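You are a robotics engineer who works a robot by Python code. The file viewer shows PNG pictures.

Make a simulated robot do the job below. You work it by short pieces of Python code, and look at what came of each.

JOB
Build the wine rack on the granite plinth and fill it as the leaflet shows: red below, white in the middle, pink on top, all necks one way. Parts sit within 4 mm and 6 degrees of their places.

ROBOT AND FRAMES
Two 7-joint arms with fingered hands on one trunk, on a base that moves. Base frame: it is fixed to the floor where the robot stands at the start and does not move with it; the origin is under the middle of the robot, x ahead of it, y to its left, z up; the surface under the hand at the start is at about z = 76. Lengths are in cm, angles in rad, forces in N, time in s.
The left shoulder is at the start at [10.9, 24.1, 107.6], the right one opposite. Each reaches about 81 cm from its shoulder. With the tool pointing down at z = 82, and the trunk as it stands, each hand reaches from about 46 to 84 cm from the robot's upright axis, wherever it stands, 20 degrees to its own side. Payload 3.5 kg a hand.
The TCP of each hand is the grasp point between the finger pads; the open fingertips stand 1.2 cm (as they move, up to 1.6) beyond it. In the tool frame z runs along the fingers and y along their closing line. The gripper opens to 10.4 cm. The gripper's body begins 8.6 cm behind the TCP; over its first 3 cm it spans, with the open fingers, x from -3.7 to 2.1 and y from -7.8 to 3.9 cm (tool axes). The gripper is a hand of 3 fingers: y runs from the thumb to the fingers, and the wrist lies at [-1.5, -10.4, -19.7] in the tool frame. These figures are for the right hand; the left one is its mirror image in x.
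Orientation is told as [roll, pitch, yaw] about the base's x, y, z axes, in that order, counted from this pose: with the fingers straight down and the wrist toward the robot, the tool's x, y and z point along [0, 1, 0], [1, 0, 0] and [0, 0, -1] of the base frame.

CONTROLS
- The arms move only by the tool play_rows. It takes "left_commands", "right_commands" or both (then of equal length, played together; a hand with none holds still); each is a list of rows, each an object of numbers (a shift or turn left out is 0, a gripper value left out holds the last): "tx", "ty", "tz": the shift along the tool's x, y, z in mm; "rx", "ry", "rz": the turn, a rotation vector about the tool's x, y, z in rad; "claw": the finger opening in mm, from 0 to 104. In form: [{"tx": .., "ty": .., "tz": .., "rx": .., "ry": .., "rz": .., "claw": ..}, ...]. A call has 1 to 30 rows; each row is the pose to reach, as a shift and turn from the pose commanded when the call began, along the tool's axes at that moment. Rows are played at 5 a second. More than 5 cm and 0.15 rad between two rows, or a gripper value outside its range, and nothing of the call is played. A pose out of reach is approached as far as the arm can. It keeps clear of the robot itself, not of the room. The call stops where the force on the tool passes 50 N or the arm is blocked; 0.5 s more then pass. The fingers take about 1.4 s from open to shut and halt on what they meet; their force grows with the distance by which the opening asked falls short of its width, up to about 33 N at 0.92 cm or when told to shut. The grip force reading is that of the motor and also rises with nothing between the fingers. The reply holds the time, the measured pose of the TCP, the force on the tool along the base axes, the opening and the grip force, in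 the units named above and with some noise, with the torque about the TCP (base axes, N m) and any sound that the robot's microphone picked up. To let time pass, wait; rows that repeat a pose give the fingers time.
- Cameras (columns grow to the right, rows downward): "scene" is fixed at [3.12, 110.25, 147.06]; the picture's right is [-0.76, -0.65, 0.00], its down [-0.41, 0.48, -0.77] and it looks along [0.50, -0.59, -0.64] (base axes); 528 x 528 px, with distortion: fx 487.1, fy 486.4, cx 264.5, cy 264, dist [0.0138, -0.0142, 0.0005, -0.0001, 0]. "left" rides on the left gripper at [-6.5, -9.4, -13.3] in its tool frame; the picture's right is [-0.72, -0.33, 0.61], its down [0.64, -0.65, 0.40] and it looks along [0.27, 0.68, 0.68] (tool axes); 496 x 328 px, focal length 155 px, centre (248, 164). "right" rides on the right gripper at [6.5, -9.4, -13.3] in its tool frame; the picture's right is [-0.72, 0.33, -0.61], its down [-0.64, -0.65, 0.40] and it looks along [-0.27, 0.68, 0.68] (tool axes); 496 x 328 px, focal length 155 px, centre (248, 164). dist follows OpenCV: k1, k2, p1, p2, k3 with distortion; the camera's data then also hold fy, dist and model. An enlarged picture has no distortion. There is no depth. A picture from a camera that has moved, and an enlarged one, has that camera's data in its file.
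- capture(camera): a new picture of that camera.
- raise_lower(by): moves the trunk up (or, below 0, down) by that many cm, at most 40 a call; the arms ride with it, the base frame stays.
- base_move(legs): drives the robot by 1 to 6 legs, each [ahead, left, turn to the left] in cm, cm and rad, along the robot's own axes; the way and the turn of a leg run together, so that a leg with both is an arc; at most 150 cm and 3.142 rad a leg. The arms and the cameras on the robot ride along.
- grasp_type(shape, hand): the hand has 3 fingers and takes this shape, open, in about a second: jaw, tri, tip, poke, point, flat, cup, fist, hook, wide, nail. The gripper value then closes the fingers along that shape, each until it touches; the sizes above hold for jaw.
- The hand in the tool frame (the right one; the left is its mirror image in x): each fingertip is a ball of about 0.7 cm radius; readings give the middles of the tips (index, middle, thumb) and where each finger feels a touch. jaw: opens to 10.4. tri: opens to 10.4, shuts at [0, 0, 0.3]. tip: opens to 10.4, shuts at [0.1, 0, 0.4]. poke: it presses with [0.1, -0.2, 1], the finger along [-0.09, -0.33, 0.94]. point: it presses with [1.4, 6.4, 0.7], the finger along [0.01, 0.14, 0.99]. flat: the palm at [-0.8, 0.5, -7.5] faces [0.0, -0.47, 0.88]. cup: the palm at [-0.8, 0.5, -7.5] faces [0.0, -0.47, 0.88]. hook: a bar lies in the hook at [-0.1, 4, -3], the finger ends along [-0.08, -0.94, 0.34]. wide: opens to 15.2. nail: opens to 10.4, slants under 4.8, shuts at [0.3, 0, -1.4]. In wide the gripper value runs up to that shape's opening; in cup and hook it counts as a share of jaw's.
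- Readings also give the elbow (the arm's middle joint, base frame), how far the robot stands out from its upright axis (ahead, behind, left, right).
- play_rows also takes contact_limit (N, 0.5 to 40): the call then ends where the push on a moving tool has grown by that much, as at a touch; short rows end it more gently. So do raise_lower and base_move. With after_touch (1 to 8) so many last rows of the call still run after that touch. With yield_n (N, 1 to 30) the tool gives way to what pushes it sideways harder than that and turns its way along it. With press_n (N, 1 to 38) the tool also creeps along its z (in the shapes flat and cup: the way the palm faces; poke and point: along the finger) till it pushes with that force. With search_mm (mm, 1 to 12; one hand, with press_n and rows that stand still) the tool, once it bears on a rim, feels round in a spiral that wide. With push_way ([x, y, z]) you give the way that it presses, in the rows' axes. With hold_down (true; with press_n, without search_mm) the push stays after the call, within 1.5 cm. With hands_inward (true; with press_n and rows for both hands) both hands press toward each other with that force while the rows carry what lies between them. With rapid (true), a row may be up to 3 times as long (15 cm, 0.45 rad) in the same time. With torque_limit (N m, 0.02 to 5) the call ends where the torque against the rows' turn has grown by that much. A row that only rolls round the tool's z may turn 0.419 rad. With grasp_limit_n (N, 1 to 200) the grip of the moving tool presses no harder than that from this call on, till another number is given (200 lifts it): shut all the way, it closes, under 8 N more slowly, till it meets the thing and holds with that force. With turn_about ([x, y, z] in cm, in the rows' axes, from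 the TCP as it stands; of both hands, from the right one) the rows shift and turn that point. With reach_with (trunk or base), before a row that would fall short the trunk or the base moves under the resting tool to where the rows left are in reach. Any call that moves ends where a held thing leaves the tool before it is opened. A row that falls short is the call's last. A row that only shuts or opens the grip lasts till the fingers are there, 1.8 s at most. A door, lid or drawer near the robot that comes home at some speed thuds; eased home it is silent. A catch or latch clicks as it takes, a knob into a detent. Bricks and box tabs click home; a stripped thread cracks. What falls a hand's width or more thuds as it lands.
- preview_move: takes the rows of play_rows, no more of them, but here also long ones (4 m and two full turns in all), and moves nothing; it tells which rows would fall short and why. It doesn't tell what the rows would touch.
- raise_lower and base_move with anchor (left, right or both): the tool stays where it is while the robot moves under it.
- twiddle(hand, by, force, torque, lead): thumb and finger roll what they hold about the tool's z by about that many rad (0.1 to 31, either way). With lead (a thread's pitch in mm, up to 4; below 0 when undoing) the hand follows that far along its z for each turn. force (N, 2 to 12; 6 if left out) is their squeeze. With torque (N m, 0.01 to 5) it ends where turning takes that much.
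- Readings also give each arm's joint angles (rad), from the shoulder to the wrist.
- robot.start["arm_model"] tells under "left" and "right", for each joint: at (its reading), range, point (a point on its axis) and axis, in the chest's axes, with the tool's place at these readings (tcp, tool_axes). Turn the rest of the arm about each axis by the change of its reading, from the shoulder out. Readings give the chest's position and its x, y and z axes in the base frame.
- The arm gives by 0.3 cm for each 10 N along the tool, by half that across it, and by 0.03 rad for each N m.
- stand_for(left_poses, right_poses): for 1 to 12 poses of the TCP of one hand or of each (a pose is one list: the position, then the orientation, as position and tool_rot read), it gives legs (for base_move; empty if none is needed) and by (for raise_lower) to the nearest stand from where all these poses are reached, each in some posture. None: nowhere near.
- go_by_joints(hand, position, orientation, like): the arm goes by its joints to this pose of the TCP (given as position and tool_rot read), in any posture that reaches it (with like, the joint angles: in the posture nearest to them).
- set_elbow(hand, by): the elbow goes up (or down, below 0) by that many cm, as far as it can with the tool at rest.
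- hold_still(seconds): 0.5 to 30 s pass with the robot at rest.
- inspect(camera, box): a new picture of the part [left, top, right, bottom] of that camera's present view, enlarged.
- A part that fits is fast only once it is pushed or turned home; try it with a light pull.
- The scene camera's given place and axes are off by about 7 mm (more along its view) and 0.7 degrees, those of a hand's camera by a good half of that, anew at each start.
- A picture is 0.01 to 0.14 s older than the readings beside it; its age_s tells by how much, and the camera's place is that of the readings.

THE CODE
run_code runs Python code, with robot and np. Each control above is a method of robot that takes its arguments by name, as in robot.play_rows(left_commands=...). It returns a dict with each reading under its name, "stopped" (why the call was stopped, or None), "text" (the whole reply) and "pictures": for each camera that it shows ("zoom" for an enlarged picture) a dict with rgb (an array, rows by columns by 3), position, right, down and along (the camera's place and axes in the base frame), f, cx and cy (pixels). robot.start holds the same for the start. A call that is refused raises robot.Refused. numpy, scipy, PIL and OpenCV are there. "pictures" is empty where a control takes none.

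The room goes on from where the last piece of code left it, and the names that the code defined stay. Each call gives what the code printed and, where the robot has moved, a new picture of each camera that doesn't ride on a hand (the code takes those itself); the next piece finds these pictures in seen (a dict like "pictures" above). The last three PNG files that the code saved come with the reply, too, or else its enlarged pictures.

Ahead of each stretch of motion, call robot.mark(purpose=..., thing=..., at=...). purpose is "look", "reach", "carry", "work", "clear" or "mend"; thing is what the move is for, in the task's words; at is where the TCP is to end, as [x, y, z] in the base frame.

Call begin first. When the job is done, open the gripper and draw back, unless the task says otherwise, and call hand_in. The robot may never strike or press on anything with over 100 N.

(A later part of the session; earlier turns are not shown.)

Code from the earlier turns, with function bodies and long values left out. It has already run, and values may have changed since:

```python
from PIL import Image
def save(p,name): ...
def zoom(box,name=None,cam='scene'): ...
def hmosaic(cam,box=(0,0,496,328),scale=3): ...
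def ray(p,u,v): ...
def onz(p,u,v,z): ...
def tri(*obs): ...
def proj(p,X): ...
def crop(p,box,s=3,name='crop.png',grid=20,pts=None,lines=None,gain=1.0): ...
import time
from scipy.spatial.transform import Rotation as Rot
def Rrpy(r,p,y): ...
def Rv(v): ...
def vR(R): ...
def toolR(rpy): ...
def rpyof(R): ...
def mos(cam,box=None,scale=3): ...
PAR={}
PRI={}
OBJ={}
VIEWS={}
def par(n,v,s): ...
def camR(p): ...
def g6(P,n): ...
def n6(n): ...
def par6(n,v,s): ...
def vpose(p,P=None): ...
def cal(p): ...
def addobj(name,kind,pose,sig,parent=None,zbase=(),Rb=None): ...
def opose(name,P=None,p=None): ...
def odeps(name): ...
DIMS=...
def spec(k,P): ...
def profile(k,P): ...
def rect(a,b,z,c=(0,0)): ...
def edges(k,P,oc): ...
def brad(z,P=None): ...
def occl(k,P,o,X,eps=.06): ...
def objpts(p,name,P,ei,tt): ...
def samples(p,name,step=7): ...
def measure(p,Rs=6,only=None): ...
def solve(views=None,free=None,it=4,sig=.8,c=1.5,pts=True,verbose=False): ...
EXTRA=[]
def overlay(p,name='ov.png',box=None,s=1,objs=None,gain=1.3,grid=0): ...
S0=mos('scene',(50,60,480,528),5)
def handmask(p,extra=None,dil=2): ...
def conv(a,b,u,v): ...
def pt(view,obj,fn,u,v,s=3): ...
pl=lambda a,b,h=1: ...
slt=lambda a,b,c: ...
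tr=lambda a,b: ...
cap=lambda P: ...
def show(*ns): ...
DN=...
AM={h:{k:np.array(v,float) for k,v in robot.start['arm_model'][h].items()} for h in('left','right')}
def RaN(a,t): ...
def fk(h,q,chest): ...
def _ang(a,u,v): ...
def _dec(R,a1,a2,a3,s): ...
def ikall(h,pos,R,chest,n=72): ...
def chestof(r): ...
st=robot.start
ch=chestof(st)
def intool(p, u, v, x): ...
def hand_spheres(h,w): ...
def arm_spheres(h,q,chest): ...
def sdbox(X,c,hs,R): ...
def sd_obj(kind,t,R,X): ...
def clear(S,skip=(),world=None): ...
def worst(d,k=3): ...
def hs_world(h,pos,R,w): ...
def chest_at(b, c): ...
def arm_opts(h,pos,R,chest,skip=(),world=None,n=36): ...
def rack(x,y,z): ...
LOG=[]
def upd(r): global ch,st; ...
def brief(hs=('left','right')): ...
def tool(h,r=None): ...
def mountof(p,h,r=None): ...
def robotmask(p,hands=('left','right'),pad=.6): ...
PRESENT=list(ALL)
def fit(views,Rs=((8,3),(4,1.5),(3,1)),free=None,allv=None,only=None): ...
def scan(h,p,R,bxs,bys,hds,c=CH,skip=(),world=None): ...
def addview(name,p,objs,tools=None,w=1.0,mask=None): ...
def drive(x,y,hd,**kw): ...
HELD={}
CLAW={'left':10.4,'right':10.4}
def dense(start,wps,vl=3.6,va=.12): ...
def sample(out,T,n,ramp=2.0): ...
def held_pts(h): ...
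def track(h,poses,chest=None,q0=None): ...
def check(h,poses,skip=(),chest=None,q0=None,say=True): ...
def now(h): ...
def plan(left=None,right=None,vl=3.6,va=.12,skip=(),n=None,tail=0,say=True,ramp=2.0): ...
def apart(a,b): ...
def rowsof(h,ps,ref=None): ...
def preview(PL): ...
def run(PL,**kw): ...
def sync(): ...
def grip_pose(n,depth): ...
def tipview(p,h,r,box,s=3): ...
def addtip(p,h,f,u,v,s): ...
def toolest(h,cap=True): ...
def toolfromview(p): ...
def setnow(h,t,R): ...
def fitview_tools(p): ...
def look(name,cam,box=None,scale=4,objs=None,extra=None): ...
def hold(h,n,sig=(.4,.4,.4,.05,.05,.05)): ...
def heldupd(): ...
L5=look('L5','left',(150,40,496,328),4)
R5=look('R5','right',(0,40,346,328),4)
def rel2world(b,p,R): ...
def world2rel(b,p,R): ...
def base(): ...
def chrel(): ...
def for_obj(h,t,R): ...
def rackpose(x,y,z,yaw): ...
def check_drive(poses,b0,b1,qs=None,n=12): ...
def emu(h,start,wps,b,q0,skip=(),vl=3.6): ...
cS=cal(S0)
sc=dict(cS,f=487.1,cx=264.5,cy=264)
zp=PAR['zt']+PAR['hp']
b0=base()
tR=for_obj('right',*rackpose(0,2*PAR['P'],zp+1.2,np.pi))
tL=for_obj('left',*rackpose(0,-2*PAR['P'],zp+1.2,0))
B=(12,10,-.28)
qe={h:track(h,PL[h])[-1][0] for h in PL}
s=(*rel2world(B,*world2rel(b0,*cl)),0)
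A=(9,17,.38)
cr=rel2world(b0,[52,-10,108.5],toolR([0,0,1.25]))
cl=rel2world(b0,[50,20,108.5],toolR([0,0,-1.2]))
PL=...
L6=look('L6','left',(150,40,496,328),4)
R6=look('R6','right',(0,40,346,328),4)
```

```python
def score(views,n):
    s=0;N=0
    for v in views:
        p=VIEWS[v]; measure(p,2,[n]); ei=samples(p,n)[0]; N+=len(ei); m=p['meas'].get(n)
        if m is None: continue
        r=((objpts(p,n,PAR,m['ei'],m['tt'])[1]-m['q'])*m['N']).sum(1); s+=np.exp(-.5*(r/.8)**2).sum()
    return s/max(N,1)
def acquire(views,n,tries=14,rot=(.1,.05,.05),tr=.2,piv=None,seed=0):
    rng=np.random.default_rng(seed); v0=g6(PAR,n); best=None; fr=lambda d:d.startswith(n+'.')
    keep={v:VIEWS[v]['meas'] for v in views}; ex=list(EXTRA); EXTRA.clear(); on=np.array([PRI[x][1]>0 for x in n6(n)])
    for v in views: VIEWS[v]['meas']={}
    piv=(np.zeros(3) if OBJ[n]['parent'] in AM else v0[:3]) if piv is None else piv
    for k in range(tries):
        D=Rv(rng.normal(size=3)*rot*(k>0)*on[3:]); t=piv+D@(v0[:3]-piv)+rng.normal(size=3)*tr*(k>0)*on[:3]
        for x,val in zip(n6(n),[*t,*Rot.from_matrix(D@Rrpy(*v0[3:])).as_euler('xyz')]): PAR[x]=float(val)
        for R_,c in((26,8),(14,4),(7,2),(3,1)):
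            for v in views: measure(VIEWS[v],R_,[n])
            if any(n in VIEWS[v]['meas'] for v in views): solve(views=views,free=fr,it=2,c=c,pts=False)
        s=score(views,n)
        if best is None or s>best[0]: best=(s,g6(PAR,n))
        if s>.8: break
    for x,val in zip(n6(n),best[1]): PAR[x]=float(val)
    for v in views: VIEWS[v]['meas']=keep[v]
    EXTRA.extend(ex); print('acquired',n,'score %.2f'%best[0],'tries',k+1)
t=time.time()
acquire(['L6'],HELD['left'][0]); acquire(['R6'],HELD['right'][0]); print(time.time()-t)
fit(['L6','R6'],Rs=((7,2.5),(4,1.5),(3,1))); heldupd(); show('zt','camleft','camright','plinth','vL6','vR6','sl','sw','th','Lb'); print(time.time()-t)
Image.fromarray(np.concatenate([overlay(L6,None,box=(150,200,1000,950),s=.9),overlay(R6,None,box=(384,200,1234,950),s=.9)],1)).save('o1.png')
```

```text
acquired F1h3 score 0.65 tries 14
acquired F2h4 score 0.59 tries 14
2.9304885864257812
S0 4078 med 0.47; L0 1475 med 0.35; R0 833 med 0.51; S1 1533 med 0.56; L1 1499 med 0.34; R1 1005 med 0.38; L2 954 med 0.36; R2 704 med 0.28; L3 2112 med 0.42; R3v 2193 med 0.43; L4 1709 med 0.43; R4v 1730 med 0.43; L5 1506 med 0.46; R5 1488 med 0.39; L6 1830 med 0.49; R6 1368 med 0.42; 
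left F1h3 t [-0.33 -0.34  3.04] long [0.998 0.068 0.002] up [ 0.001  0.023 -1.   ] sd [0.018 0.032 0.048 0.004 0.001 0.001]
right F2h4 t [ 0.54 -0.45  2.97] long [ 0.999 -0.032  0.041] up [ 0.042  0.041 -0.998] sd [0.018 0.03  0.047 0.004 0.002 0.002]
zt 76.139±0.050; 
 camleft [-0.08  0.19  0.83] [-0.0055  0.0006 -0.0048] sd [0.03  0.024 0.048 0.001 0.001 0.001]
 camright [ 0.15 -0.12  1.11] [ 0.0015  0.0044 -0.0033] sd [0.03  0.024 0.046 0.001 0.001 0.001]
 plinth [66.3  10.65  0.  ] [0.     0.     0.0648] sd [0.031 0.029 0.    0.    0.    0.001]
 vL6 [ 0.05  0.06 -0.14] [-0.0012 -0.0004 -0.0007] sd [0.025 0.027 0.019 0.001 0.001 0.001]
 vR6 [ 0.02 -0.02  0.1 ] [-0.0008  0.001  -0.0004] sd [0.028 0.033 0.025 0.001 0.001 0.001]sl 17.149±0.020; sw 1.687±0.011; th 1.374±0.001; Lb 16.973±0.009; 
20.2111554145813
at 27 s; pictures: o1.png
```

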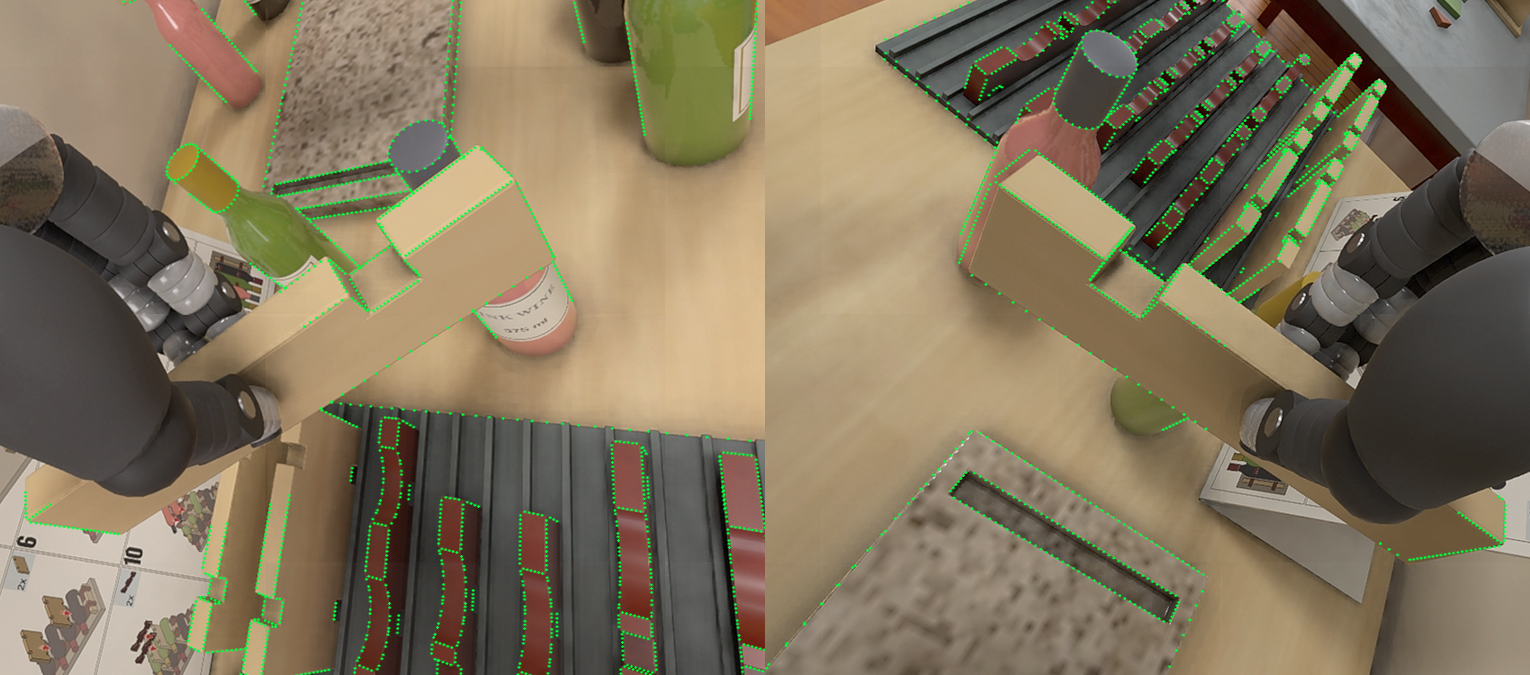

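```python
src=open('lib1.py').read()
par('thW',1.42,.15); par('nwW',1.57,.15)
def TH(k,P): return P['thW'] if k in 'FU' else P['th']
def NW(k,P): return P['nwW'] if k in 'FU' else P['nw']
import re,inspect as _i
def getdef(src,name):
    m=re.search(r'^def %s\(.*?(?=^\S)'%name,src,re.S|re.M); return m.group(0)
patch=''
for nme in('profile','edges','occl'):
    patch+=getdef(src,nme).replace("P['th']","TH(k,P)").replace("P['nw']","NW(k,P)")
exec(patch)
for k in 'FU': DIMS[k]=[{'th':'thW','nw':'nwW'}.get(d,d) for d in DIMS[k]]
acquire(['R6'],HELD['right'][0],tries=40,rot=(.06,.03,.03),tr=.25,seed=1)
fit(list(VIEWS),Rs=((3,1),(3,1))); heldupd(); DN+=['thW','nwW']; show(*DN,'plinth')
overlay(R6,'o1.png',box=(560,320,1234,850),s=1.8);
```

```text
acquired F2h4 score 0.75 tries 40
S0 4088 med 0.26; L0 1470 med 0.29; R0 920 med 0.34; S1 1538 med 0.52; L1 1502 med 0.24; R1 1008 med 0.26; L2 955 med 0.33; R2 705 med 0.27; L3 2113 med 0.25; R3v 2195 med 0.25; L4 1710 med 0.32; R4v 1729 med 0.30; L5 1509 med 0.39; R5 1483 med 0.36; L6 1864 med 0.33; R6 1389 med 0.31; 
S0 4092 med 0.25; L0 1468 med 0.29; R0 920 med 0.34; S1 1534 med 0.51; L1 1495 med 0.23; R1 1006 med 0.27; L2 952 med 0.32; R2 704 med 0.26; L3 2108 med 0.24; R3v 2203 med 0.24; L4 1714 med 0.33; R4v 1730 med 0.30; L5 1532 med 0.40; R5 1496 med 0.37; L6 1867 med 0.33; R6 1395 med 0.32; 
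left F1h3 t [-0.35 -0.34  3.05] long [0.998 0.07  0.003] up [ 0.001  0.027 -1.   ] sd [0.019 0.032 0.048 0.004 0.001 0.001]
right F2h4 t [ 0.33 -0.35  3.25] long [ 0.997 -0.008  0.076] up [ 0.077  0.059 -0.995] sd [0.018 0.029 0.046 0.003 0.001 0.001]
zt 76.119±0.050; tf 0.777±0.016; Lb 16.958±0.008; hF 4.149±0.008; hU 9.731±0.008; hR 4.133±0.007; th 1.354±0.002; S 4.802±0.003; nw 1.623±0.003; nd 1.205±0.002; LL 37.922±0.019; LM 28.420±0.016; LS 17.928±0.012; P 8.503±0.004; cw 2.584±0.002; cd 1.471±0.002; Lp 39.919±0.023; Wp 19.915±0.017; hp 2.309±0.014; sl 17.148±0.020; sw 1.688±0.011; Lt 40.993±0.031; Wt 37.922±0.040; br 2.885±0.005; bh 24.007±0.018; cr 1.417±0.002; cl 4.487±0.007; thW 1.446±0.002; nwW 1.526±0.003; 
 plinth [66.26 10.59  0.  ] [0.     0.     0.0641] sd [0.031 0.028 0.    0.    0.    0.001]
at 27 s; pictures: o1.png
```

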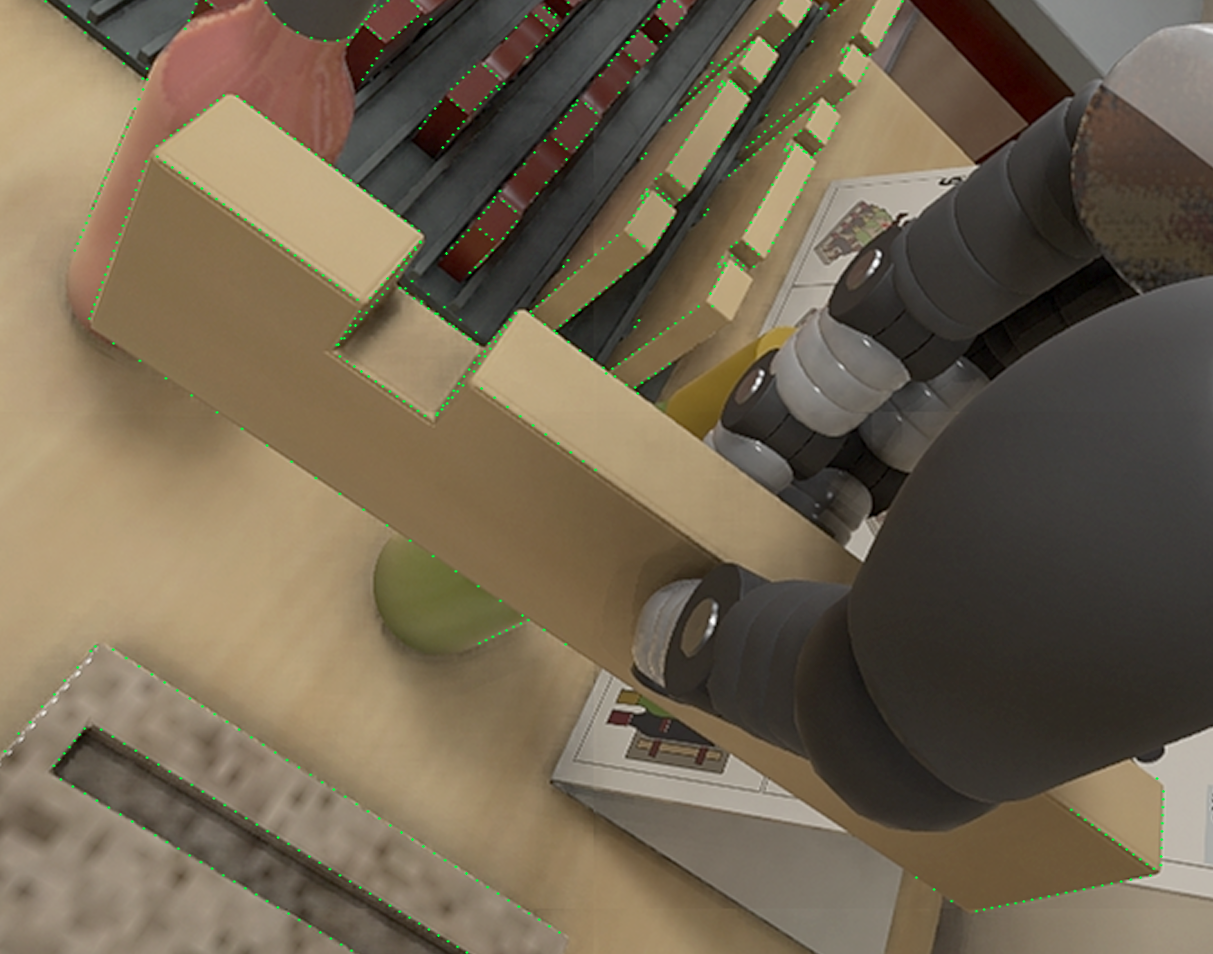

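```python
_run=run
def run(PL,**kw):
    n=len(list(PL.values())[0]); refs={h:now(h)[:2] for h in PL}; k=int(np.ceil(n/30)); cuts=np.linspace(0,n,k+1).round().astype(int)
    for a,b in zip(cuts,cuts[1:]):
        r=upd(robot.play_rows(**{h+'_commands':rowsof(h,ps[a:b],refs[h]) for h,ps in PL.items()},**kw))
        for h,ps in PL.items(): CLAW[h]=ps[b-1][2]; refs[h]=ps[b-1][:2]
        for k_ in r:
            if k_ not in robot.start and not k_.startswith(('left_','right_')) and 'joints allow' not in k_: print('  ',k_,':',r[k_])
        if r['stopped']: print('STOPPED',r['stopped']); break
    return r
sync(); setnow('right',*toolfromview(R6)); setnow('left',*toolfromview(L6))
def zp(): return PAR['zt']+PAR['hp']
def err(h,goal):
    """held thing's pose less the goal, in the rack's axes: mm and mrad"""
    t,R=now(h)[:2]; _,_,th,Rh=HELD[h]; Rp=opose('plinth')[1]
    e=Rp.T@(t+R@th-goal[0])*10; a=Rp.T@vR(R@Rh@goal[1].T)*1000; print('  off mm',np.round(e,2),'mrad',np.round(a,1)); return e,a
G=lambda dz: rackpose(0,2*PAR['P'],zp()+dz,np.pi)
tR=for_obj('right',*G(1.0))
PL=plan(right=[(tR[0]+[0,0,14],tR[1],0,10),(*tR,0)],vl=3.2); preview(PL)
robot.mark(purpose='carry',thing='foot for the left slot',at=for_obj('right',*G(-1.2))[0].tolist())
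run(PL); brief(['right'])
```

```text
right 10 rows | fingers plinth 3.1@9 W1 5.0@7 table 5.3@9 | hand W1 6.2@9 P1 10.1@9 leaflet 11.0@9 | held plinth 1.0@9 table 3.2@9 leaflet 7.0@9 | arm W3 10.0@9 P1 10.7@9 R1 17.6@9
   unreachable [] min margin 0.54 end q [ 1.48  0.49 -1.87  1.07  2.32 -0.7  -1.09] elbow [ 53.15  -3.09 113.41]
   hands apart 22.3
   preview: ['every row is in reach']
t 29.2 stopped None base [8.67, 17.59, 0.381] chest [12.98, 19.32, 120.44] pitch 0.129
right [65.84, 27.73, 82.42] [0.071, -0.057, 1.627] F [0.1, -0.1, -1.3] M [-0.02, -0.03, -0.03] w 0.7 33.7 q [ 1.41  0.5  -1.73  1.07  2.17 -0.75 -1.02] elb [53.08, -3.67, 111.75]
at 29 s; pictures: scene
```

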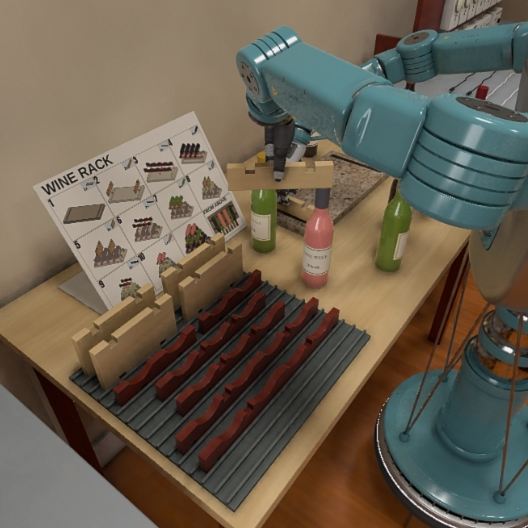

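```python
KEY=['S0','S1','L1','R1','L2','R2','L3','R3v','L4','R4v','L6','R6']
def quick(names,objs,Rs=((10,4),(5,2),(3,1),(3,1))):
    """fit only these views' own poses and these objects; all else stays"""
    fr=lambda d:d.rsplit('.',1)[0] in ['v'+n for n in names]+list(objs)
    for R_,c in Rs:
        for v in names: measure(VIEWS[v],R_)
        solve(views=names,free=fr,it=2,c=c,pts=False)
    print('fit',' '.join('%s %.2f'%(n,score(names,n)) for n in objs))
    for v in names: measure(VIEWS[v],3)
VN=[10]
def hlook(h,scale=4,box=None,rehold=True,sig=(.2,.2,.2,.04,.02,.02),objs=()):
    VN[0]+=1; nm=h[0].upper()+'v%d'%VN[0]
    if h in HELD and rehold: hold(h,HELD[h][0],sig=sig)
    p=look(nm,h,box or ((150,30,496,328) if h=='left' else (0,30,346,328)),scale)
    quick([nm],([HELD[h][0]] if h in HELD else [])+list(objs)); setnow(h,*toolfromview(p)); heldupd(); print(nm,'view corr',np.round(g6(PAR,'v'+nm)*[10,10,10,1e3,1e3,1e3],1))
    return p
p=hlook('right'); err('right',G(0))
overlay(p,'o1.png',box=(540,330,1260,950),s=1.8);
```

```text
fit F2h5 0.84
left F1h3 t [-0.35 -0.34  3.05] long [0.998 0.07  0.003] up [ 0.001  0.027 -1.   ] sd [0.019 0.032 0.048 0.004 0.001 0.001]
right F2h5 t [ 0.34 -0.31  3.32] long [0.995 0.032 0.09 ] up [ 0.087  0.063 -0.994] sd [0.006 0.013 0.017 0.003 0.002 0.001]
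Rv11 view corr [ 0.6  1.1 -0.4 -0.5  0.   0.9]
  off mm [1.1  0.52 7.53] mrad [ -5.4 -14.5 -40.1]
at 29 s; pictures: o1.png
```

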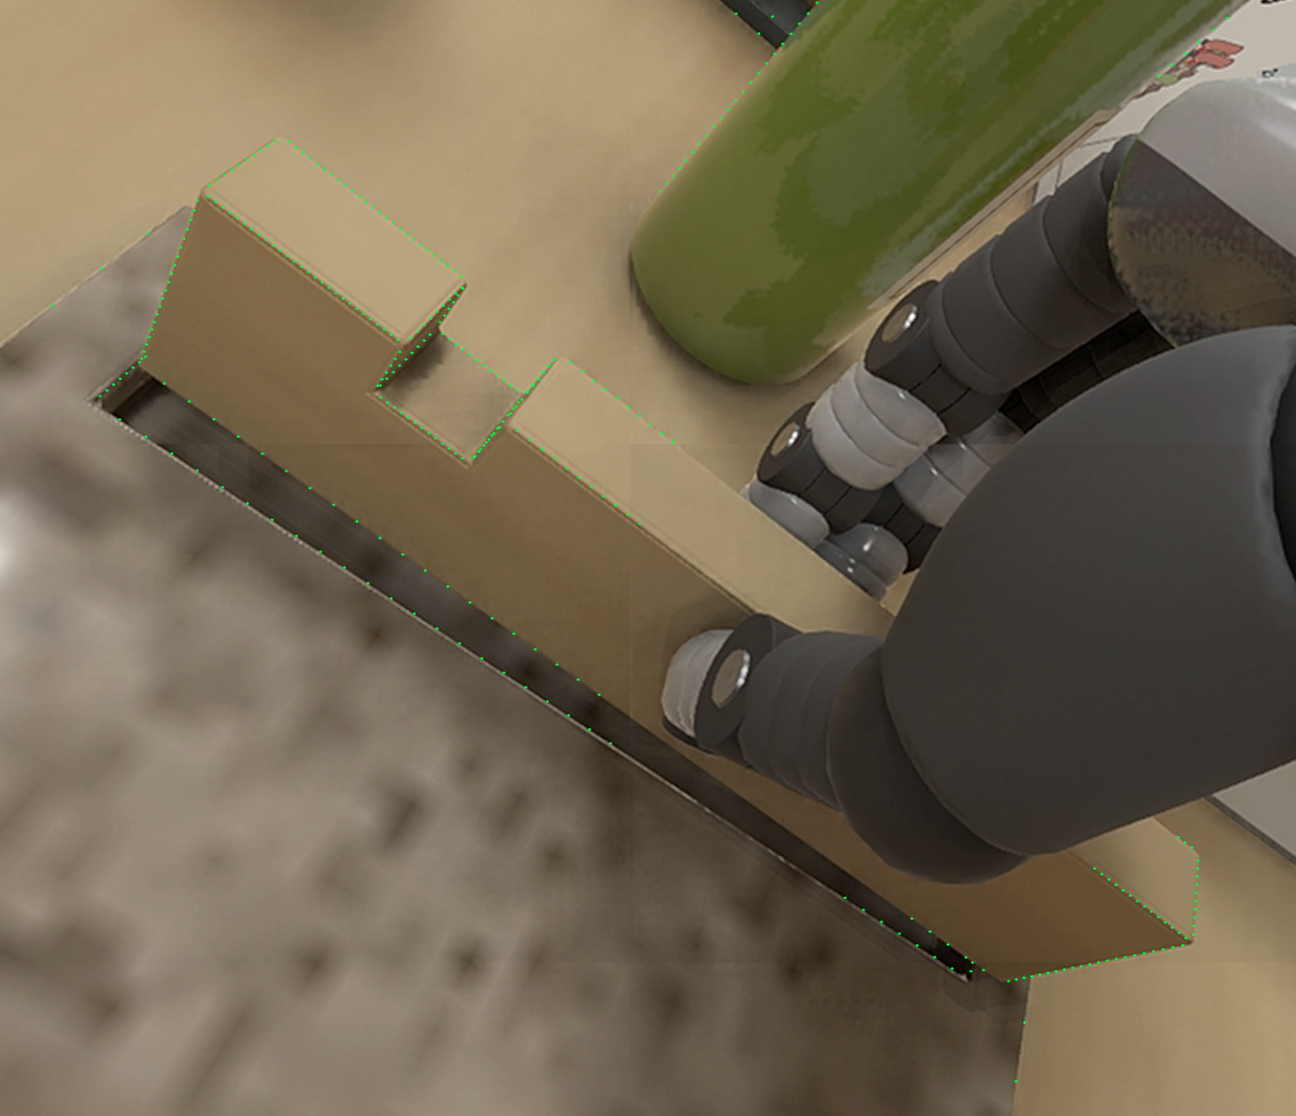

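```python
for r in LOG[-4:]: print(r['clock'],r['right_fingertips'],r.get('right_touch'),r['right_grip_width'],'|',r['left_fingertips'],r['left_grip_width'])
p2=hlook('right'); err('right',G(0))
p3=hlook('left')
```

```text
19.9 [[0.56, 1.02, 0.41], [-1.13, 1.13, 0.34], [0.01, -1.29, 0.25]] [[0.72, 0.61, 0.33], [-1.13, 0.59, 0.37], [-0.04, -0.92, 0.17]] 0.99 | [[-0.1, 0.92, 0.32], [1.08, 0.85, 0.42], [0.26, -1.48, 0.3]] 0.81
23.5 [[0.5, 1.01, 0.44], [-1.04, 1.07, 0.38], [0.01, -1.29, 0.25]] [[0.47, 0.65, 0.36], [-0.95, 0.6, 0.28], [0.02, -0.9, 0.28]] 0.7 | [[-0.66, 0.84, 0.38], [1.0, 1.0, 0.36], [0.15, -1.46, 0.33]] 0.5
26.8 [[0.5, 1.01, 0.44], [-1.04, 1.07, 0.38], [0.01, -1.29, 0.25]] [[0.54, 0.6, 0.41], [-0.96, 0.62, 0.36], [0.04, -0.88, 0.32]] 0.7 | [[-0.66, 0.84, 0.38], [1.0, 1.0, 0.36], [-0.04, -1.34, 0.29]] 0.5
29.2 [[0.5, 1.01, 0.44], [-1.01, 0.96, 0.24], [0.17, -1.25, 0.22]] [[0.5, 0.6, 0.39], [-0.89, 0.64, 0.27], [0.12, -0.86, 0.23]] 0.7 | [[-0.75, 0.81, 0.29], [1.03, 0.88, 0.45], [-0.08, -1.49, 0.35]] 0.44
fit F2h6 0.84
left F1h3 t [-0.35 -0.34  3.05] long [0.998 0.07  0.003] up [ 0.001  0.027 -1.   ] sd [0.019 0.032 0.048 0.004 0.001 0.001]
right F2h6 t [ 0.34 -0.3   3.33] long [0.995 0.032 0.09 ] up [ 0.088  0.063 -0.994] sd [0.006 0.013 0.016 0.003 0.002 0.001]
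Rv12 view corr [ 0.6  1.1 -0.4 -0.5  0.1  0.9]
  off mm [1.11 0.54 7.48] mrad [ -5.9 -15.3 -40.7]
fit F1h7 0.43
left F1h7 t [-0.44 -0.35  2.95] long [0.999 0.033 0.012] up [ 0.012  0.019 -1.   ] sd [0.009 0.018 0.019 0.004 0.002 0.002]
right F2h6 t [ 0.34 -0.3   3.33] long [0.995 0.032 0.09 ] up [ 0.088  0.063 -0.994] sd [0.006 0.013 0.016 0.003 0.002 0.001]
Lv13 view corr [ 0.4  0.3 -1.1 -0.2 -0.5 -1.2]
at 29 s; pictures: 412_zoom.png, 413_zoom.png, 414_zoom.png
```

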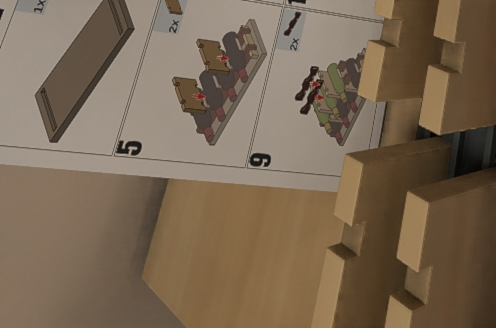

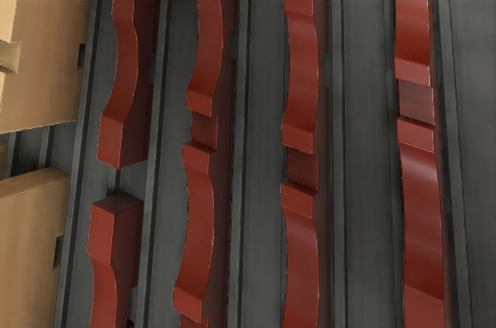

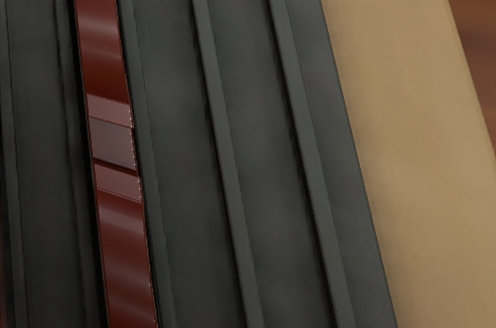

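```python
acquire([p3['name']],HELD['left'][0],tries=30,rot=(.04,.04,.04),tr=.15); quick([p3['name']],[HELD['left'][0]],Rs=((3,1),(3,1))); heldupd()
a=crop(L6,(150,260,850,850),1,None,grid=0); b=crop(p3,(150,300,850,890),1,None,grid=0)
Image.fromarray(np.concatenate([np.dstack([a[...,0],b[...,0],b[...,0]]),overlay(p3,None,box=(150,300,850,890))],1)).save('o1.png')
```

```text
acquired F1h7 score 0.80 tries 1
fit F1h7 0.82
left F1h7 t [-0.49 -0.36  3.02] long [0.999 0.024 0.025] up [ 0.024  0.018 -1.   ] sd [0.007 0.014 0.015 0.004 0.002 0.001]
right F2h6 t [ 0.34 -0.3   3.33] long [0.995 0.032 0.09 ] up [ 0.088  0.063 -0.994] sd [0.006 0.013 0.016 0.003 0.002 0.001]
at 29 s; pictures: o1.png
```

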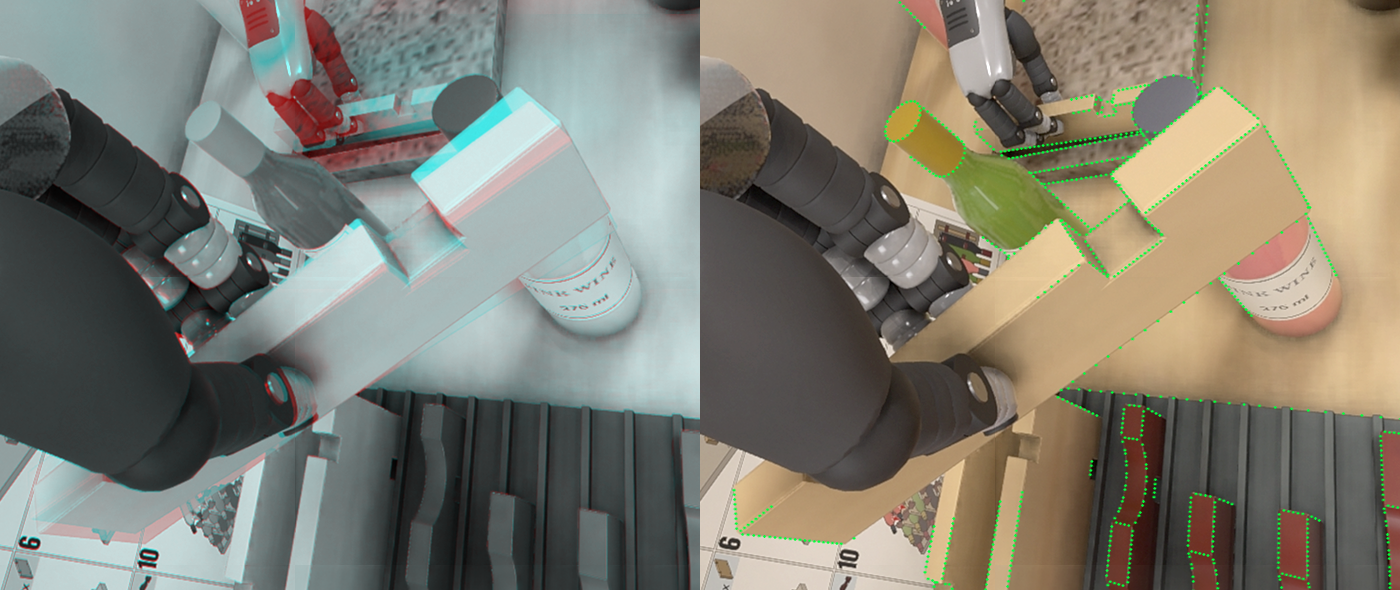

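```python
setnow('right',*toolfromview(p2))
tR=for_obj('right',*G(.45))
PL=plan(right=[(*tR,0)],vl=1,say=False,n=3,tail=2)
run(PL,grasp_limit_n=14); brief(['right']); print(st['right_fingertips'],st['right_touch'])
p=hlook('right'); err('right',G(0)); overlay(p,'o1.png',box=(540,330,1260,950),s=1.2);
```

```text
t 30.4 stopped None base [8.67, 17.59, 0.381] chest [12.98, 19.32, 120.44] pitch 0.129
right [65.68, 27.55, 82.27] [0.089, -0.066, 1.668] F [-1.1, 0.6, -0.6] M [0.02, 0.03, 0.0] w 0.81 14.9 q [ 1.39  0.48 -1.69  1.01  2.2  -0.82 -1.1 ] elb [52.71, -3.25, 111.48]
[[0.72, 1.04, 0.32], [-1.18, 1.14, 0.44], [0.06, -1.46, 0.29]] [[0.71, 0.54, 0.45], [-1.22, 0.55, 0.35], [-0.02, -0.95, 0.35]]
fit F2h8 0.77
left F1h7 t [-0.49 -0.36  3.02] long [0.999 0.024 0.025] up [ 0.024  0.018 -1.   ] sd [0.007 0.014 0.015 0.004 0.002 0.001]
right F2h8 t [ 0.39 -0.32  3.37] long [ 0.997 -0.03   0.073] up [ 0.074  0.047 -0.996] sd [0.007 0.014 0.016 0.004 0.002 0.001]
Rv14 view corr [-0.6  0.7 -0.5  1.2 -0.   0.6]
  off mm [-0.83 -0.63  5.51] mrad [19.5 16.2 65.1]
at 30 s; pictures: scene, o1.png
```

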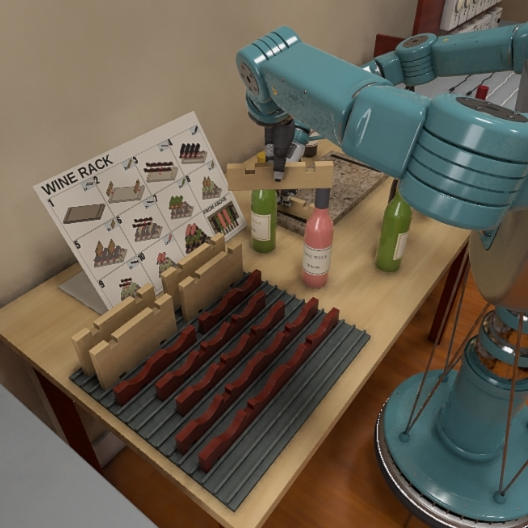

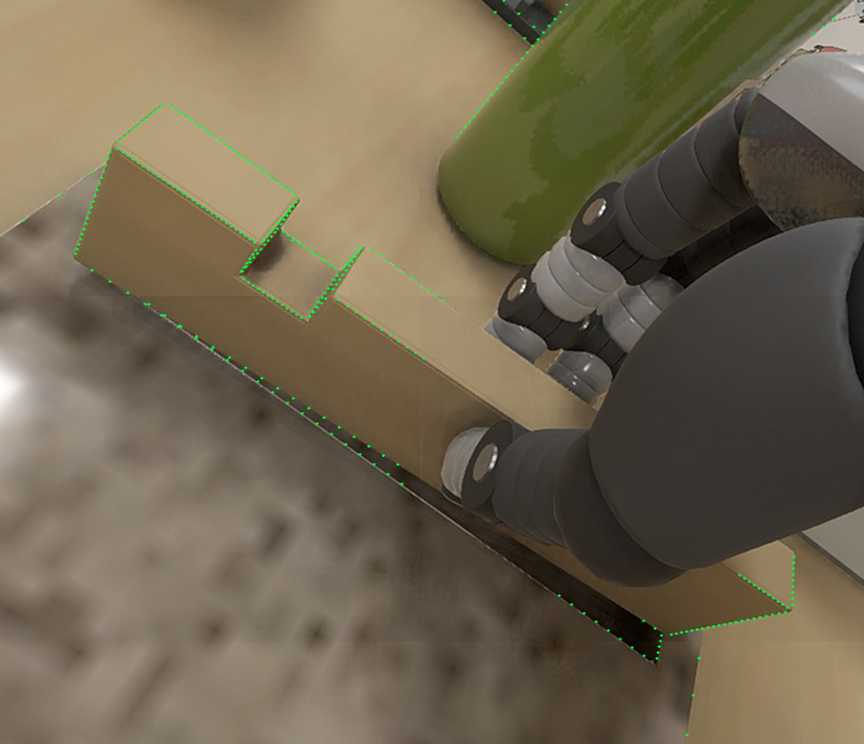

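```python
tR=for_obj('right',*G(.35))
PL=plan(right=[(*tR,0)],vl=1,say=False,n=2,tail=1)
run(PL); brief(['right']); print(st['right_fingertips'],st['right_touch'])
p=hlook('right'); err('right',G(0)); overlay(p,'o1.png',box=(540,330,1260,950),s=1.2);
```

```text
t 31.4 stopped None base [8.67, 17.59, 0.381] chest [13.05, 19.32, 120.42] pitch 0.129
right [65.71, 27.68, 81.96] [0.076, -0.046, 1.604] F [-0.5, -0.1, -0.1] M [0.06, 0.01, 0.0] w 0.89 14.1 q [ 1.43  0.5  -1.78  1.09  2.18 -0.72 -0.99] elb [52.84, -3.56, 112.46]
[[0.85, 1.01, 0.4], [-1.09, 1.11, 0.35], [0.06, -1.46, 0.29]] [[0.71, 0.51, 0.4], [-1.05, 0.7, 0.36], [-0.02, -0.94, 0.22]]
fit F2h9 0.79
left F1h7 t [-0.49 -0.36  3.02] long [0.999 0.024 0.025] up [ 0.024  0.018 -1.   ] sd [0.007 0.014 0.015 0.004 0.002 0.001]
right F2h9 t [ 0.45 -0.33  3.34] long [ 0.997 -0.058  0.054] up [ 0.057  0.046 -0.997] sd [0.007 0.012 0.018 0.003 0.002 0.001]
Rv15 view corr [ 0.5  1.3 -0.7 -0.1  0.   1.7]
  off mm [-1.37 -0.75  3.92] mrad [-0.3 18.1 28.8]
at 31 s; pictures: scene, o1.png
```

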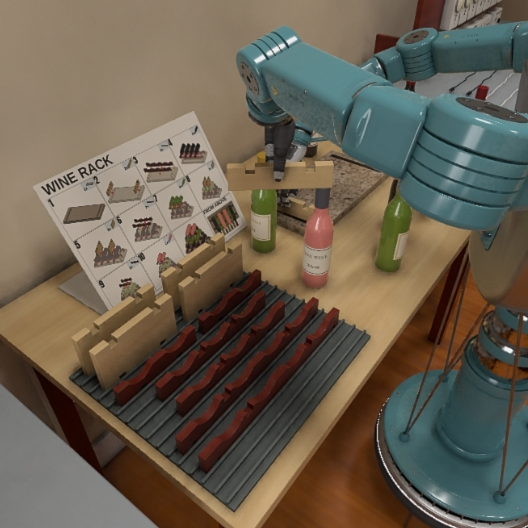

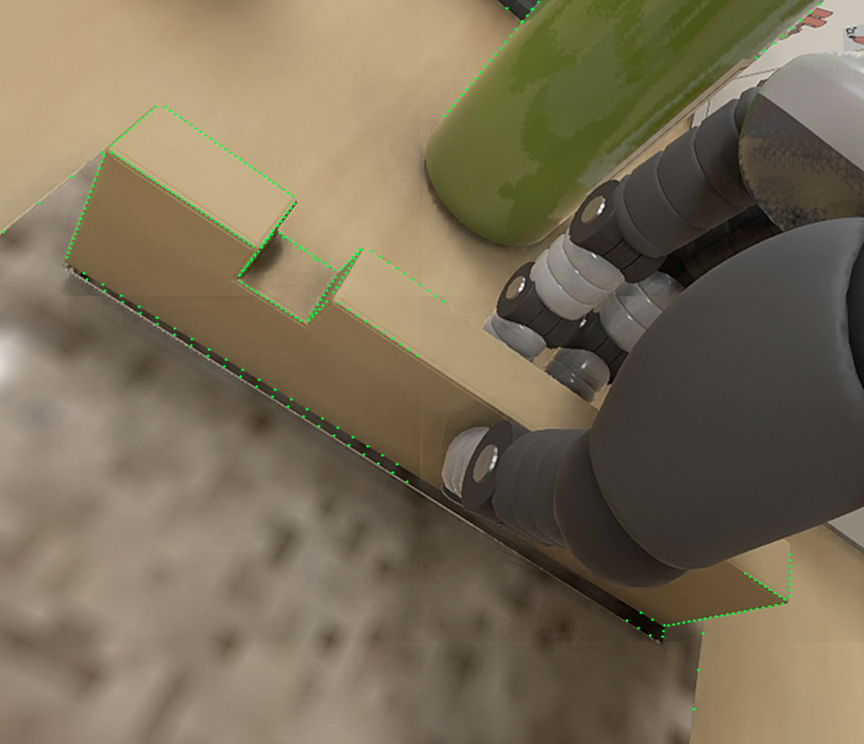

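```python
t_,R_=G(.35); tR=for_obj('right',t_,Rrpy(0,0,-.01)@R_)
PL=plan(right=[(*tR,0)],vl=1,say=False,n=2,tail=6)
run(PL); brief(['right']); print(st['right_fingertips'],st['right_touch'])
p=hlook('right'); err('right',G(0)); overlay(p,'o1.png',box=(540,330,1260,950),s=1.2);
p3=hlook('left')
```

```text
t 33.1 stopped None base [8.67, 17.59, 0.381] chest [13.05, 19.32, 120.42] pitch 0.129
right [65.79, 27.74, 82.07] [0.056, -0.047, 1.565] F [0.3, 0.1, -1.2] M [0.0, 0.01, 0.0] w 0.89 13.9 q [ 1.44  0.52 -1.8   1.14  2.15 -0.65 -0.92] elb [53.11, -3.93, 112.71]
[[0.72, 0.95, 0.43], [-1.09, 1.11, 0.35], [0.06, -1.46, 0.29]] [[0.69, 0.64, 0.42], [-1.06, 0.55, 0.37], [-0.02, -0.93, 0.34]]
fit F2h10 0.80
left F1h7 t [-0.49 -0.36  3.02] long [0.999 0.024 0.025] up [ 0.024  0.018 -1.   ] sd [0.007 0.014 0.015 0.004 0.002 0.001]
right F2h10 t [ 0.42 -0.31  3.35] long [ 0.997 -0.038  0.063] up [ 0.065  0.05  -0.997] sd [0.007 0.012 0.017 0.003 0.002 0.001]
Rv16 view corr [-0.8  0.3 -0.7  0.2  0.5  0.3]
  off mm [0.91 0.72 3.61] mrad [ -3.1  -6.9 -31.4]
fit F1h11 0.83
left F1h11 t [-0.47 -0.36  3.02] long [0.999 0.03  0.026] up [ 0.025  0.016 -1.   ] sd [0.007 0.014 0.016 0.004 0.002 0.001]
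right F2h10 t [ 0.42 -0.31  3.35] long [ 0.997 -0.038  0.063] up [ 0.065  0.05  -0.997] sd [0.007 0.012 0.017 0.003 0.002 0.001]
Lv17 view corr [ 0.4  0.2 -1.1 -0.1 -0.6 -1.3]
at 33 s; pictures: scene, o1.png
```

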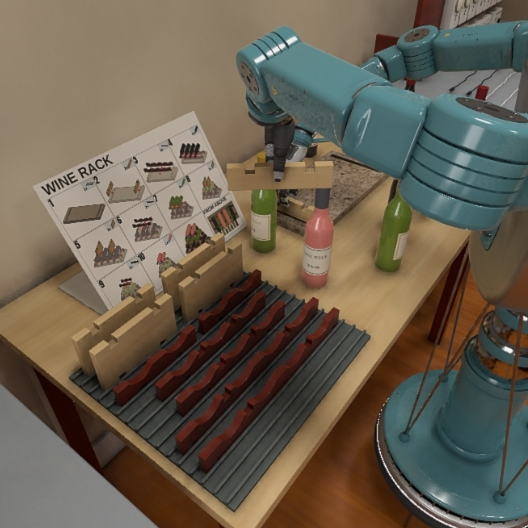

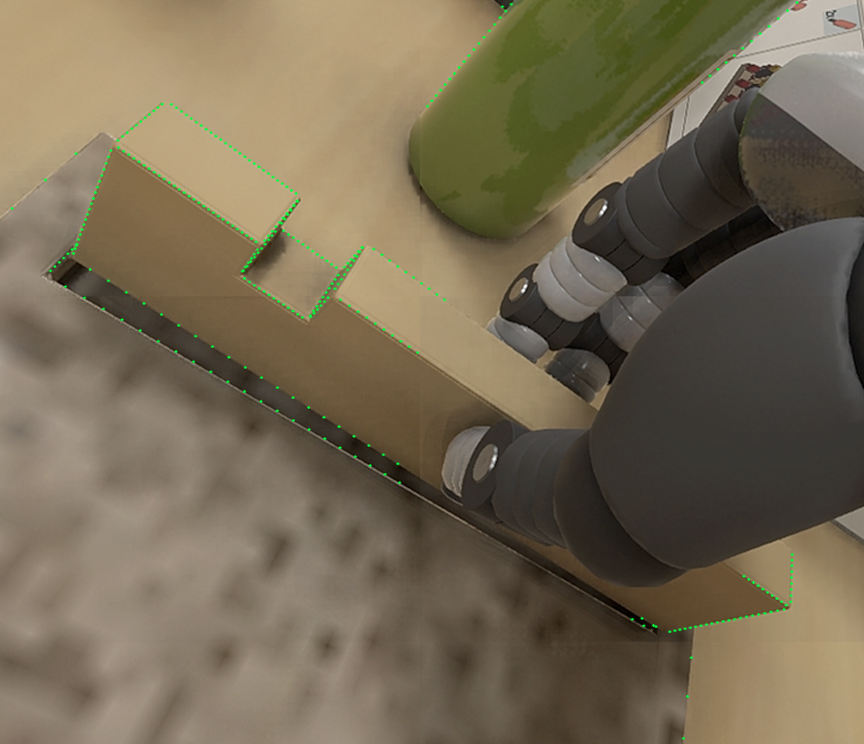

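```python
setnow('right',*toolfromview(p))
robot.mark(purpose='carry',thing='foot into the left slot',at=for_obj('right',*G(-1.2))[0].tolist())
ps=[(*for_obj('right',*G(z)),0) for z in (.32,.28,.1,-.15,-.5,-.85,-1.15,-1.4)]
r=run({'right':ps},contact_limit=4); brief(['right'])
p=hlook('right'); err('right',G(0)); overlay(p,'o1.png',box=(540,330,1260,950),s=1.2);
```

```text
t 35.0 stopped None base [8.67, 17.59, 0.381] chest [13.02, 19.33, 120.42] pitch 0.129
right [65.78, 27.57, 80.54] [0.063, -0.054, 1.593] F [-0.3, 0.1, 3.2] M [0.01, -0.02, 0.02] w 0.95 14.0 q [ 1.39  0.49 -1.76  1.07  2.17 -0.69 -1.02] elb [52.8, -3.78, 111.07]
fit F2h12 0.81
left F1h11 t [-0.47 -0.36  3.02] long [0.999 0.03  0.026] up [ 0.025  0.016 -1.   ] sd [0.007 0.014 0.016 0.004 0.002 0.001]
right F2h12 t [ 0.42 -0.28  3.28] long [ 0.997 -0.037  0.07 ] up [ 0.071  0.034 -0.997] sd [0.007 0.023 0.017 0.006 0.002 0.002]
Rv18 view corr [-1.   0.7  0.2  0.2 -1.6  3.2]
  off mm [ -0.28  -0.04 -11.69] mrad [20.2 -7.2 -5.8]
at 35 s; pictures: scene, o1.png
```

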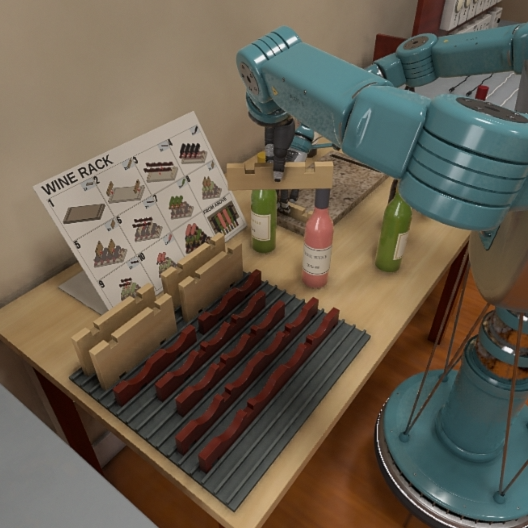

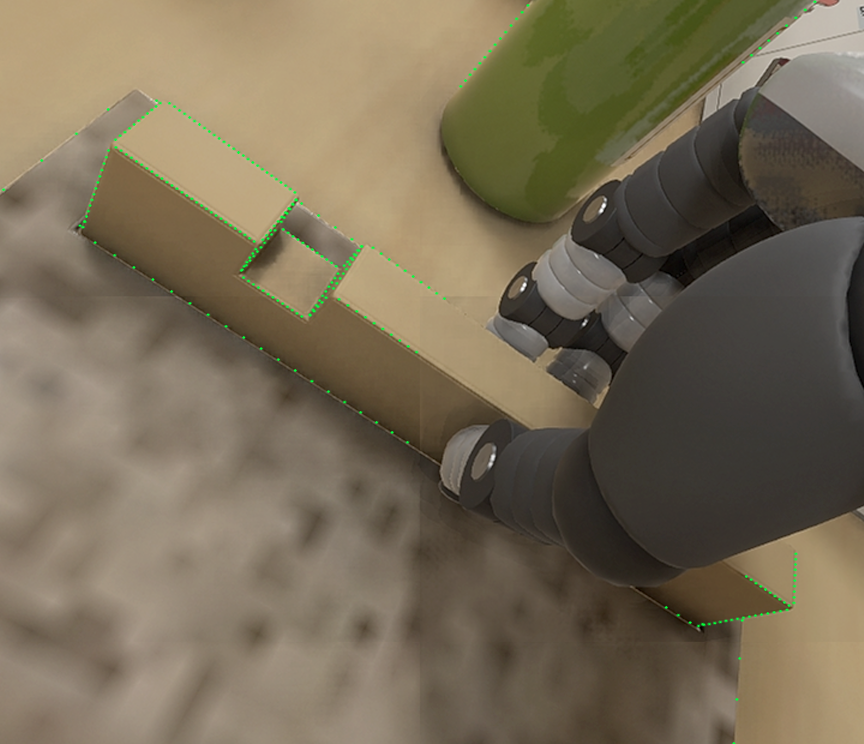

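```python
def place(h,name,x,y,z,yaw,sig=(.08,.08,.15,.02,.01,.006)):
    """the held thing becomes a part of the rack (plinth's frame, z over the table)"""
    nm,k,_,_=HELD.pop(h); addobj(name,k,[x,y,z-PAR['zt'],0,0,0],sig,parent='plinth',Rb=Rrpy(0,0,yaw) if np.isscalar(yaw) else yaw); PRESENT[PRESENT.index(nm)]=name; sync()
place('right','FL',0,2*PAR['P'],zp()-1.2,np.pi)
b0=base(); t0,R0_=now('right')[:2]; CLAW['right']=1.5
park=rel2world(b0,[47,-15,109],toolR([0,0,.15]))
PL=plan(right=[(t0+[0,0,.01],R0_,3.2,0),(t0+[0,0,24],Rrpy(0,0,-.3)@R0_,3.2,10),(*park,3.0)],vl=4); preview(PL)
for B in [(10,8,-.3),(10,2,-.25)]:
    check_drive({'right':PL['right'][-1],'left':(*tool('left'),1.5)},b0,B,{'right':track('right',PL['right'])[-1][0]})
    G=lambda dz: rackpose(0,-2*PAR['P'],zp()+dz,0)
    tL=for_obj('left',*G(.8)); s=(*rel2world(B,*world2rel(b0,*tool('left'))),0)
    emu('left',s,[(tL[0]+[0,0,24],tL[1],0,10),(*tL,0)],B,np.array(st['left_joint angles']))
```

```text
right 14 rows | fingers FL 0.3@0 plinth 1.0@0 table 3.2@0 | hand FL 6.1@0 W1 6.3@0 plinth 9.1@0 | arm W3 8.4@0 P1 11.1@0 plinth 16.3@0
   unreachable [] min margin 0.33 end q [ 2.09  0.83 -1.7   2.18  1.26 -1.32  1.26] elbow [ 50.75 -13.41 128.32]
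   hands apart 26.0
   preview: ['every row is in reach']
  drive right R4:11.0 W3:14.1 R1:14.5 ends at [ 50.47 -20.22 109.  ]
  drive left W1:5.0 P2:5.4 R1:12.1 ends at [ 63.39  12.4  108.5 ]
left 13 rows | fingers plinth 2.7@12 table 5.0@12 R2 11.2@12 | hand R2 10.2@12 plinth 10.8@12 P1 11.2@12 | held plinth 0.8@12 table 3.0@12 R2 5.4@8 | arm W2 9.9@12 R1 11.4@12 P1 11.8@12
   unreachable [] min margin 0.65 end q [ 1.47  0.25 -1.84  0.97  2.   -0.6  -0.72] elbow [ 52.54  25.04 112.55]
  drive right R4:9.4 R3:13.8 R1:14.5 ends at [ 51.83 -24.16 109.  ]
  drive left W1:5.0 P2:5.4 R1:11.2 ends at [ 63.1    9.06 108.5 ]
left 12 rows | fingers plinth 2.7@11 table 5.0@11 R2 11.2@11 | hand R2 10.2@11 plinth 10.8@11 P1 11.2@11 | held plinth 0.8@11 table 3.0@11 R2 5.4@7 | arm W2 10.5@11 R1 11.0@11 P1 11.8@11
   unreachable [] min margin 0.63 end q [ 1.5   0.35 -1.89  1.08  2.07 -0.58 -0.81] elbow [ 51.96  24.1  113.47]
at 35 s; pictures: scene
```

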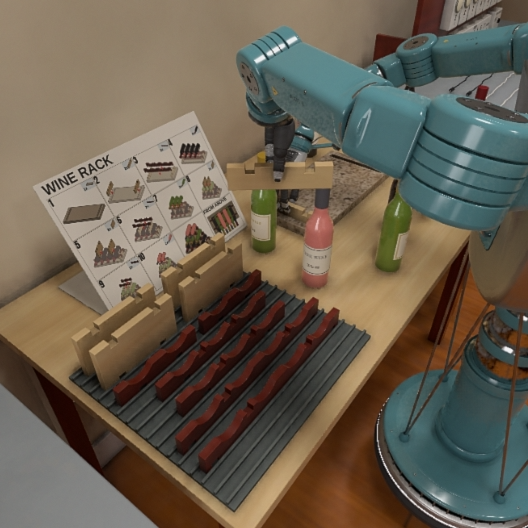

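```python
def release(h,w,wps,**kw):
    CLAW[h]=w; t0,R0_=now(h)[:2]; PL=plan(**{h:wps},**kw); PL[h]=[(t0,R0_,w)]+PL[h]; return PL
PL=release('right',3.2,[(t0+[0,0,24],Rrpy(0,0,-.3)@R0_,3.2,10),(*park,3.0)],vl=4,say=False)
robot.mark(purpose='clear',thing='left foot of the rack',at=park[0].tolist())
run(PL); brief(['right'])
assert not st['stopped']
tL=for_obj('left',*G(.8))
robot.mark(purpose='carry',thing='foot for the right slot',at=tL[0].tolist())
drive(10,6,-.28); brief(['left'])
```

```text
t 39.3 stopped None base [8.67, 17.59, 0.381] chest [13.06, 19.33, 120.48] pitch 0.129
right [57.81, 21.3, 108.69] [-0.006, 0.003, 0.534] F [-0.4, 0.4, -0.4] M [-0.04, 0.01, -0.02] w 2.98 0.1 q [ 2.47  0.71 -2.16  2.18  1.37 -1.02  1.35] elb [47.55, -12.06, 136.17]
t 41.3 stopped None base [9.97, 5.82, -0.275] chest [14.44, 4.59, 120.58] pitch 0.129
left [63.37, 11.33, 108.55] [-0.002, -0.001, -1.478] F [0.2, 0.0, -1.1] M [0.01, 0.0, -0.02] w 0.41 32.8 q [ 2.14  0.95 -1.9   1.73  2.15 -1.   -0.56] elb [46.84, 44.2, 127.51]
at 41 s; pictures: scene
```

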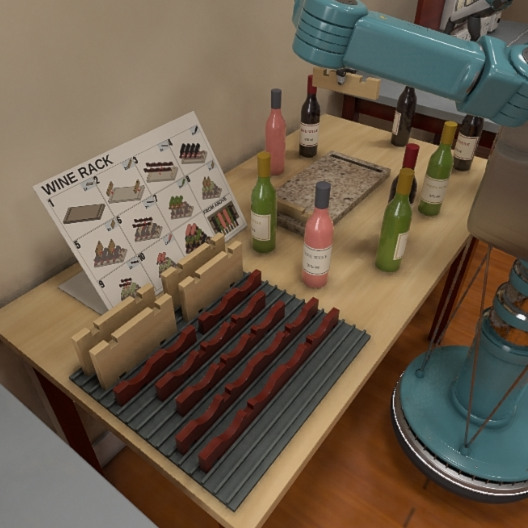

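```python
p=hlook('left',objs=['FL']); show('FL')
overlay(p,'o1.png',s=.7)
tL=for_obj('left',*G(.6))
PL=plan(left=[(tL[0]+[0,0,22],tL[1],0,12),(*tL,0)],vl=3.4,tail=1); preview(PL)
```

```text
fit F1h13 0.67 FL 0.86
left F1h13 t [-0.44 -0.35  3.03] long [0.998 0.053 0.032] up [ 0.031  0.018 -0.999] sd [0.01  0.016 0.019 0.004 0.002 0.002]
Lv19 view corr [ 0.9  0.4 -0.9 -0.3  1.2 -0.9]

 FL [-0.02 17.01  1.16] [ 0.0066  0.0015 -0.0007] sd [0.03  0.036 0.108 0.008 0.007 0.002]
left 14 rows | fingers plinth 2.6@12 table 4.8@12 R2 11.2@12 | hand R2 10.4@12 plinth 10.6@12 P1 11.6@12 | held plinth 0.6@12 table 2.8@12 R2 5.4@9 | arm W2 10.2@12 R1 11.3@12 P1 12.2@12
   unreachable [] min margin 0.66 end q [ 1.47  0.29 -1.86  1.03  1.98 -0.56 -0.7 ] elbow [ 52.24  24.9  112.87]
   hands apart 16.4
   preview: ['every row is in reach']
at 41 s; pictures: scene, o1.png
```

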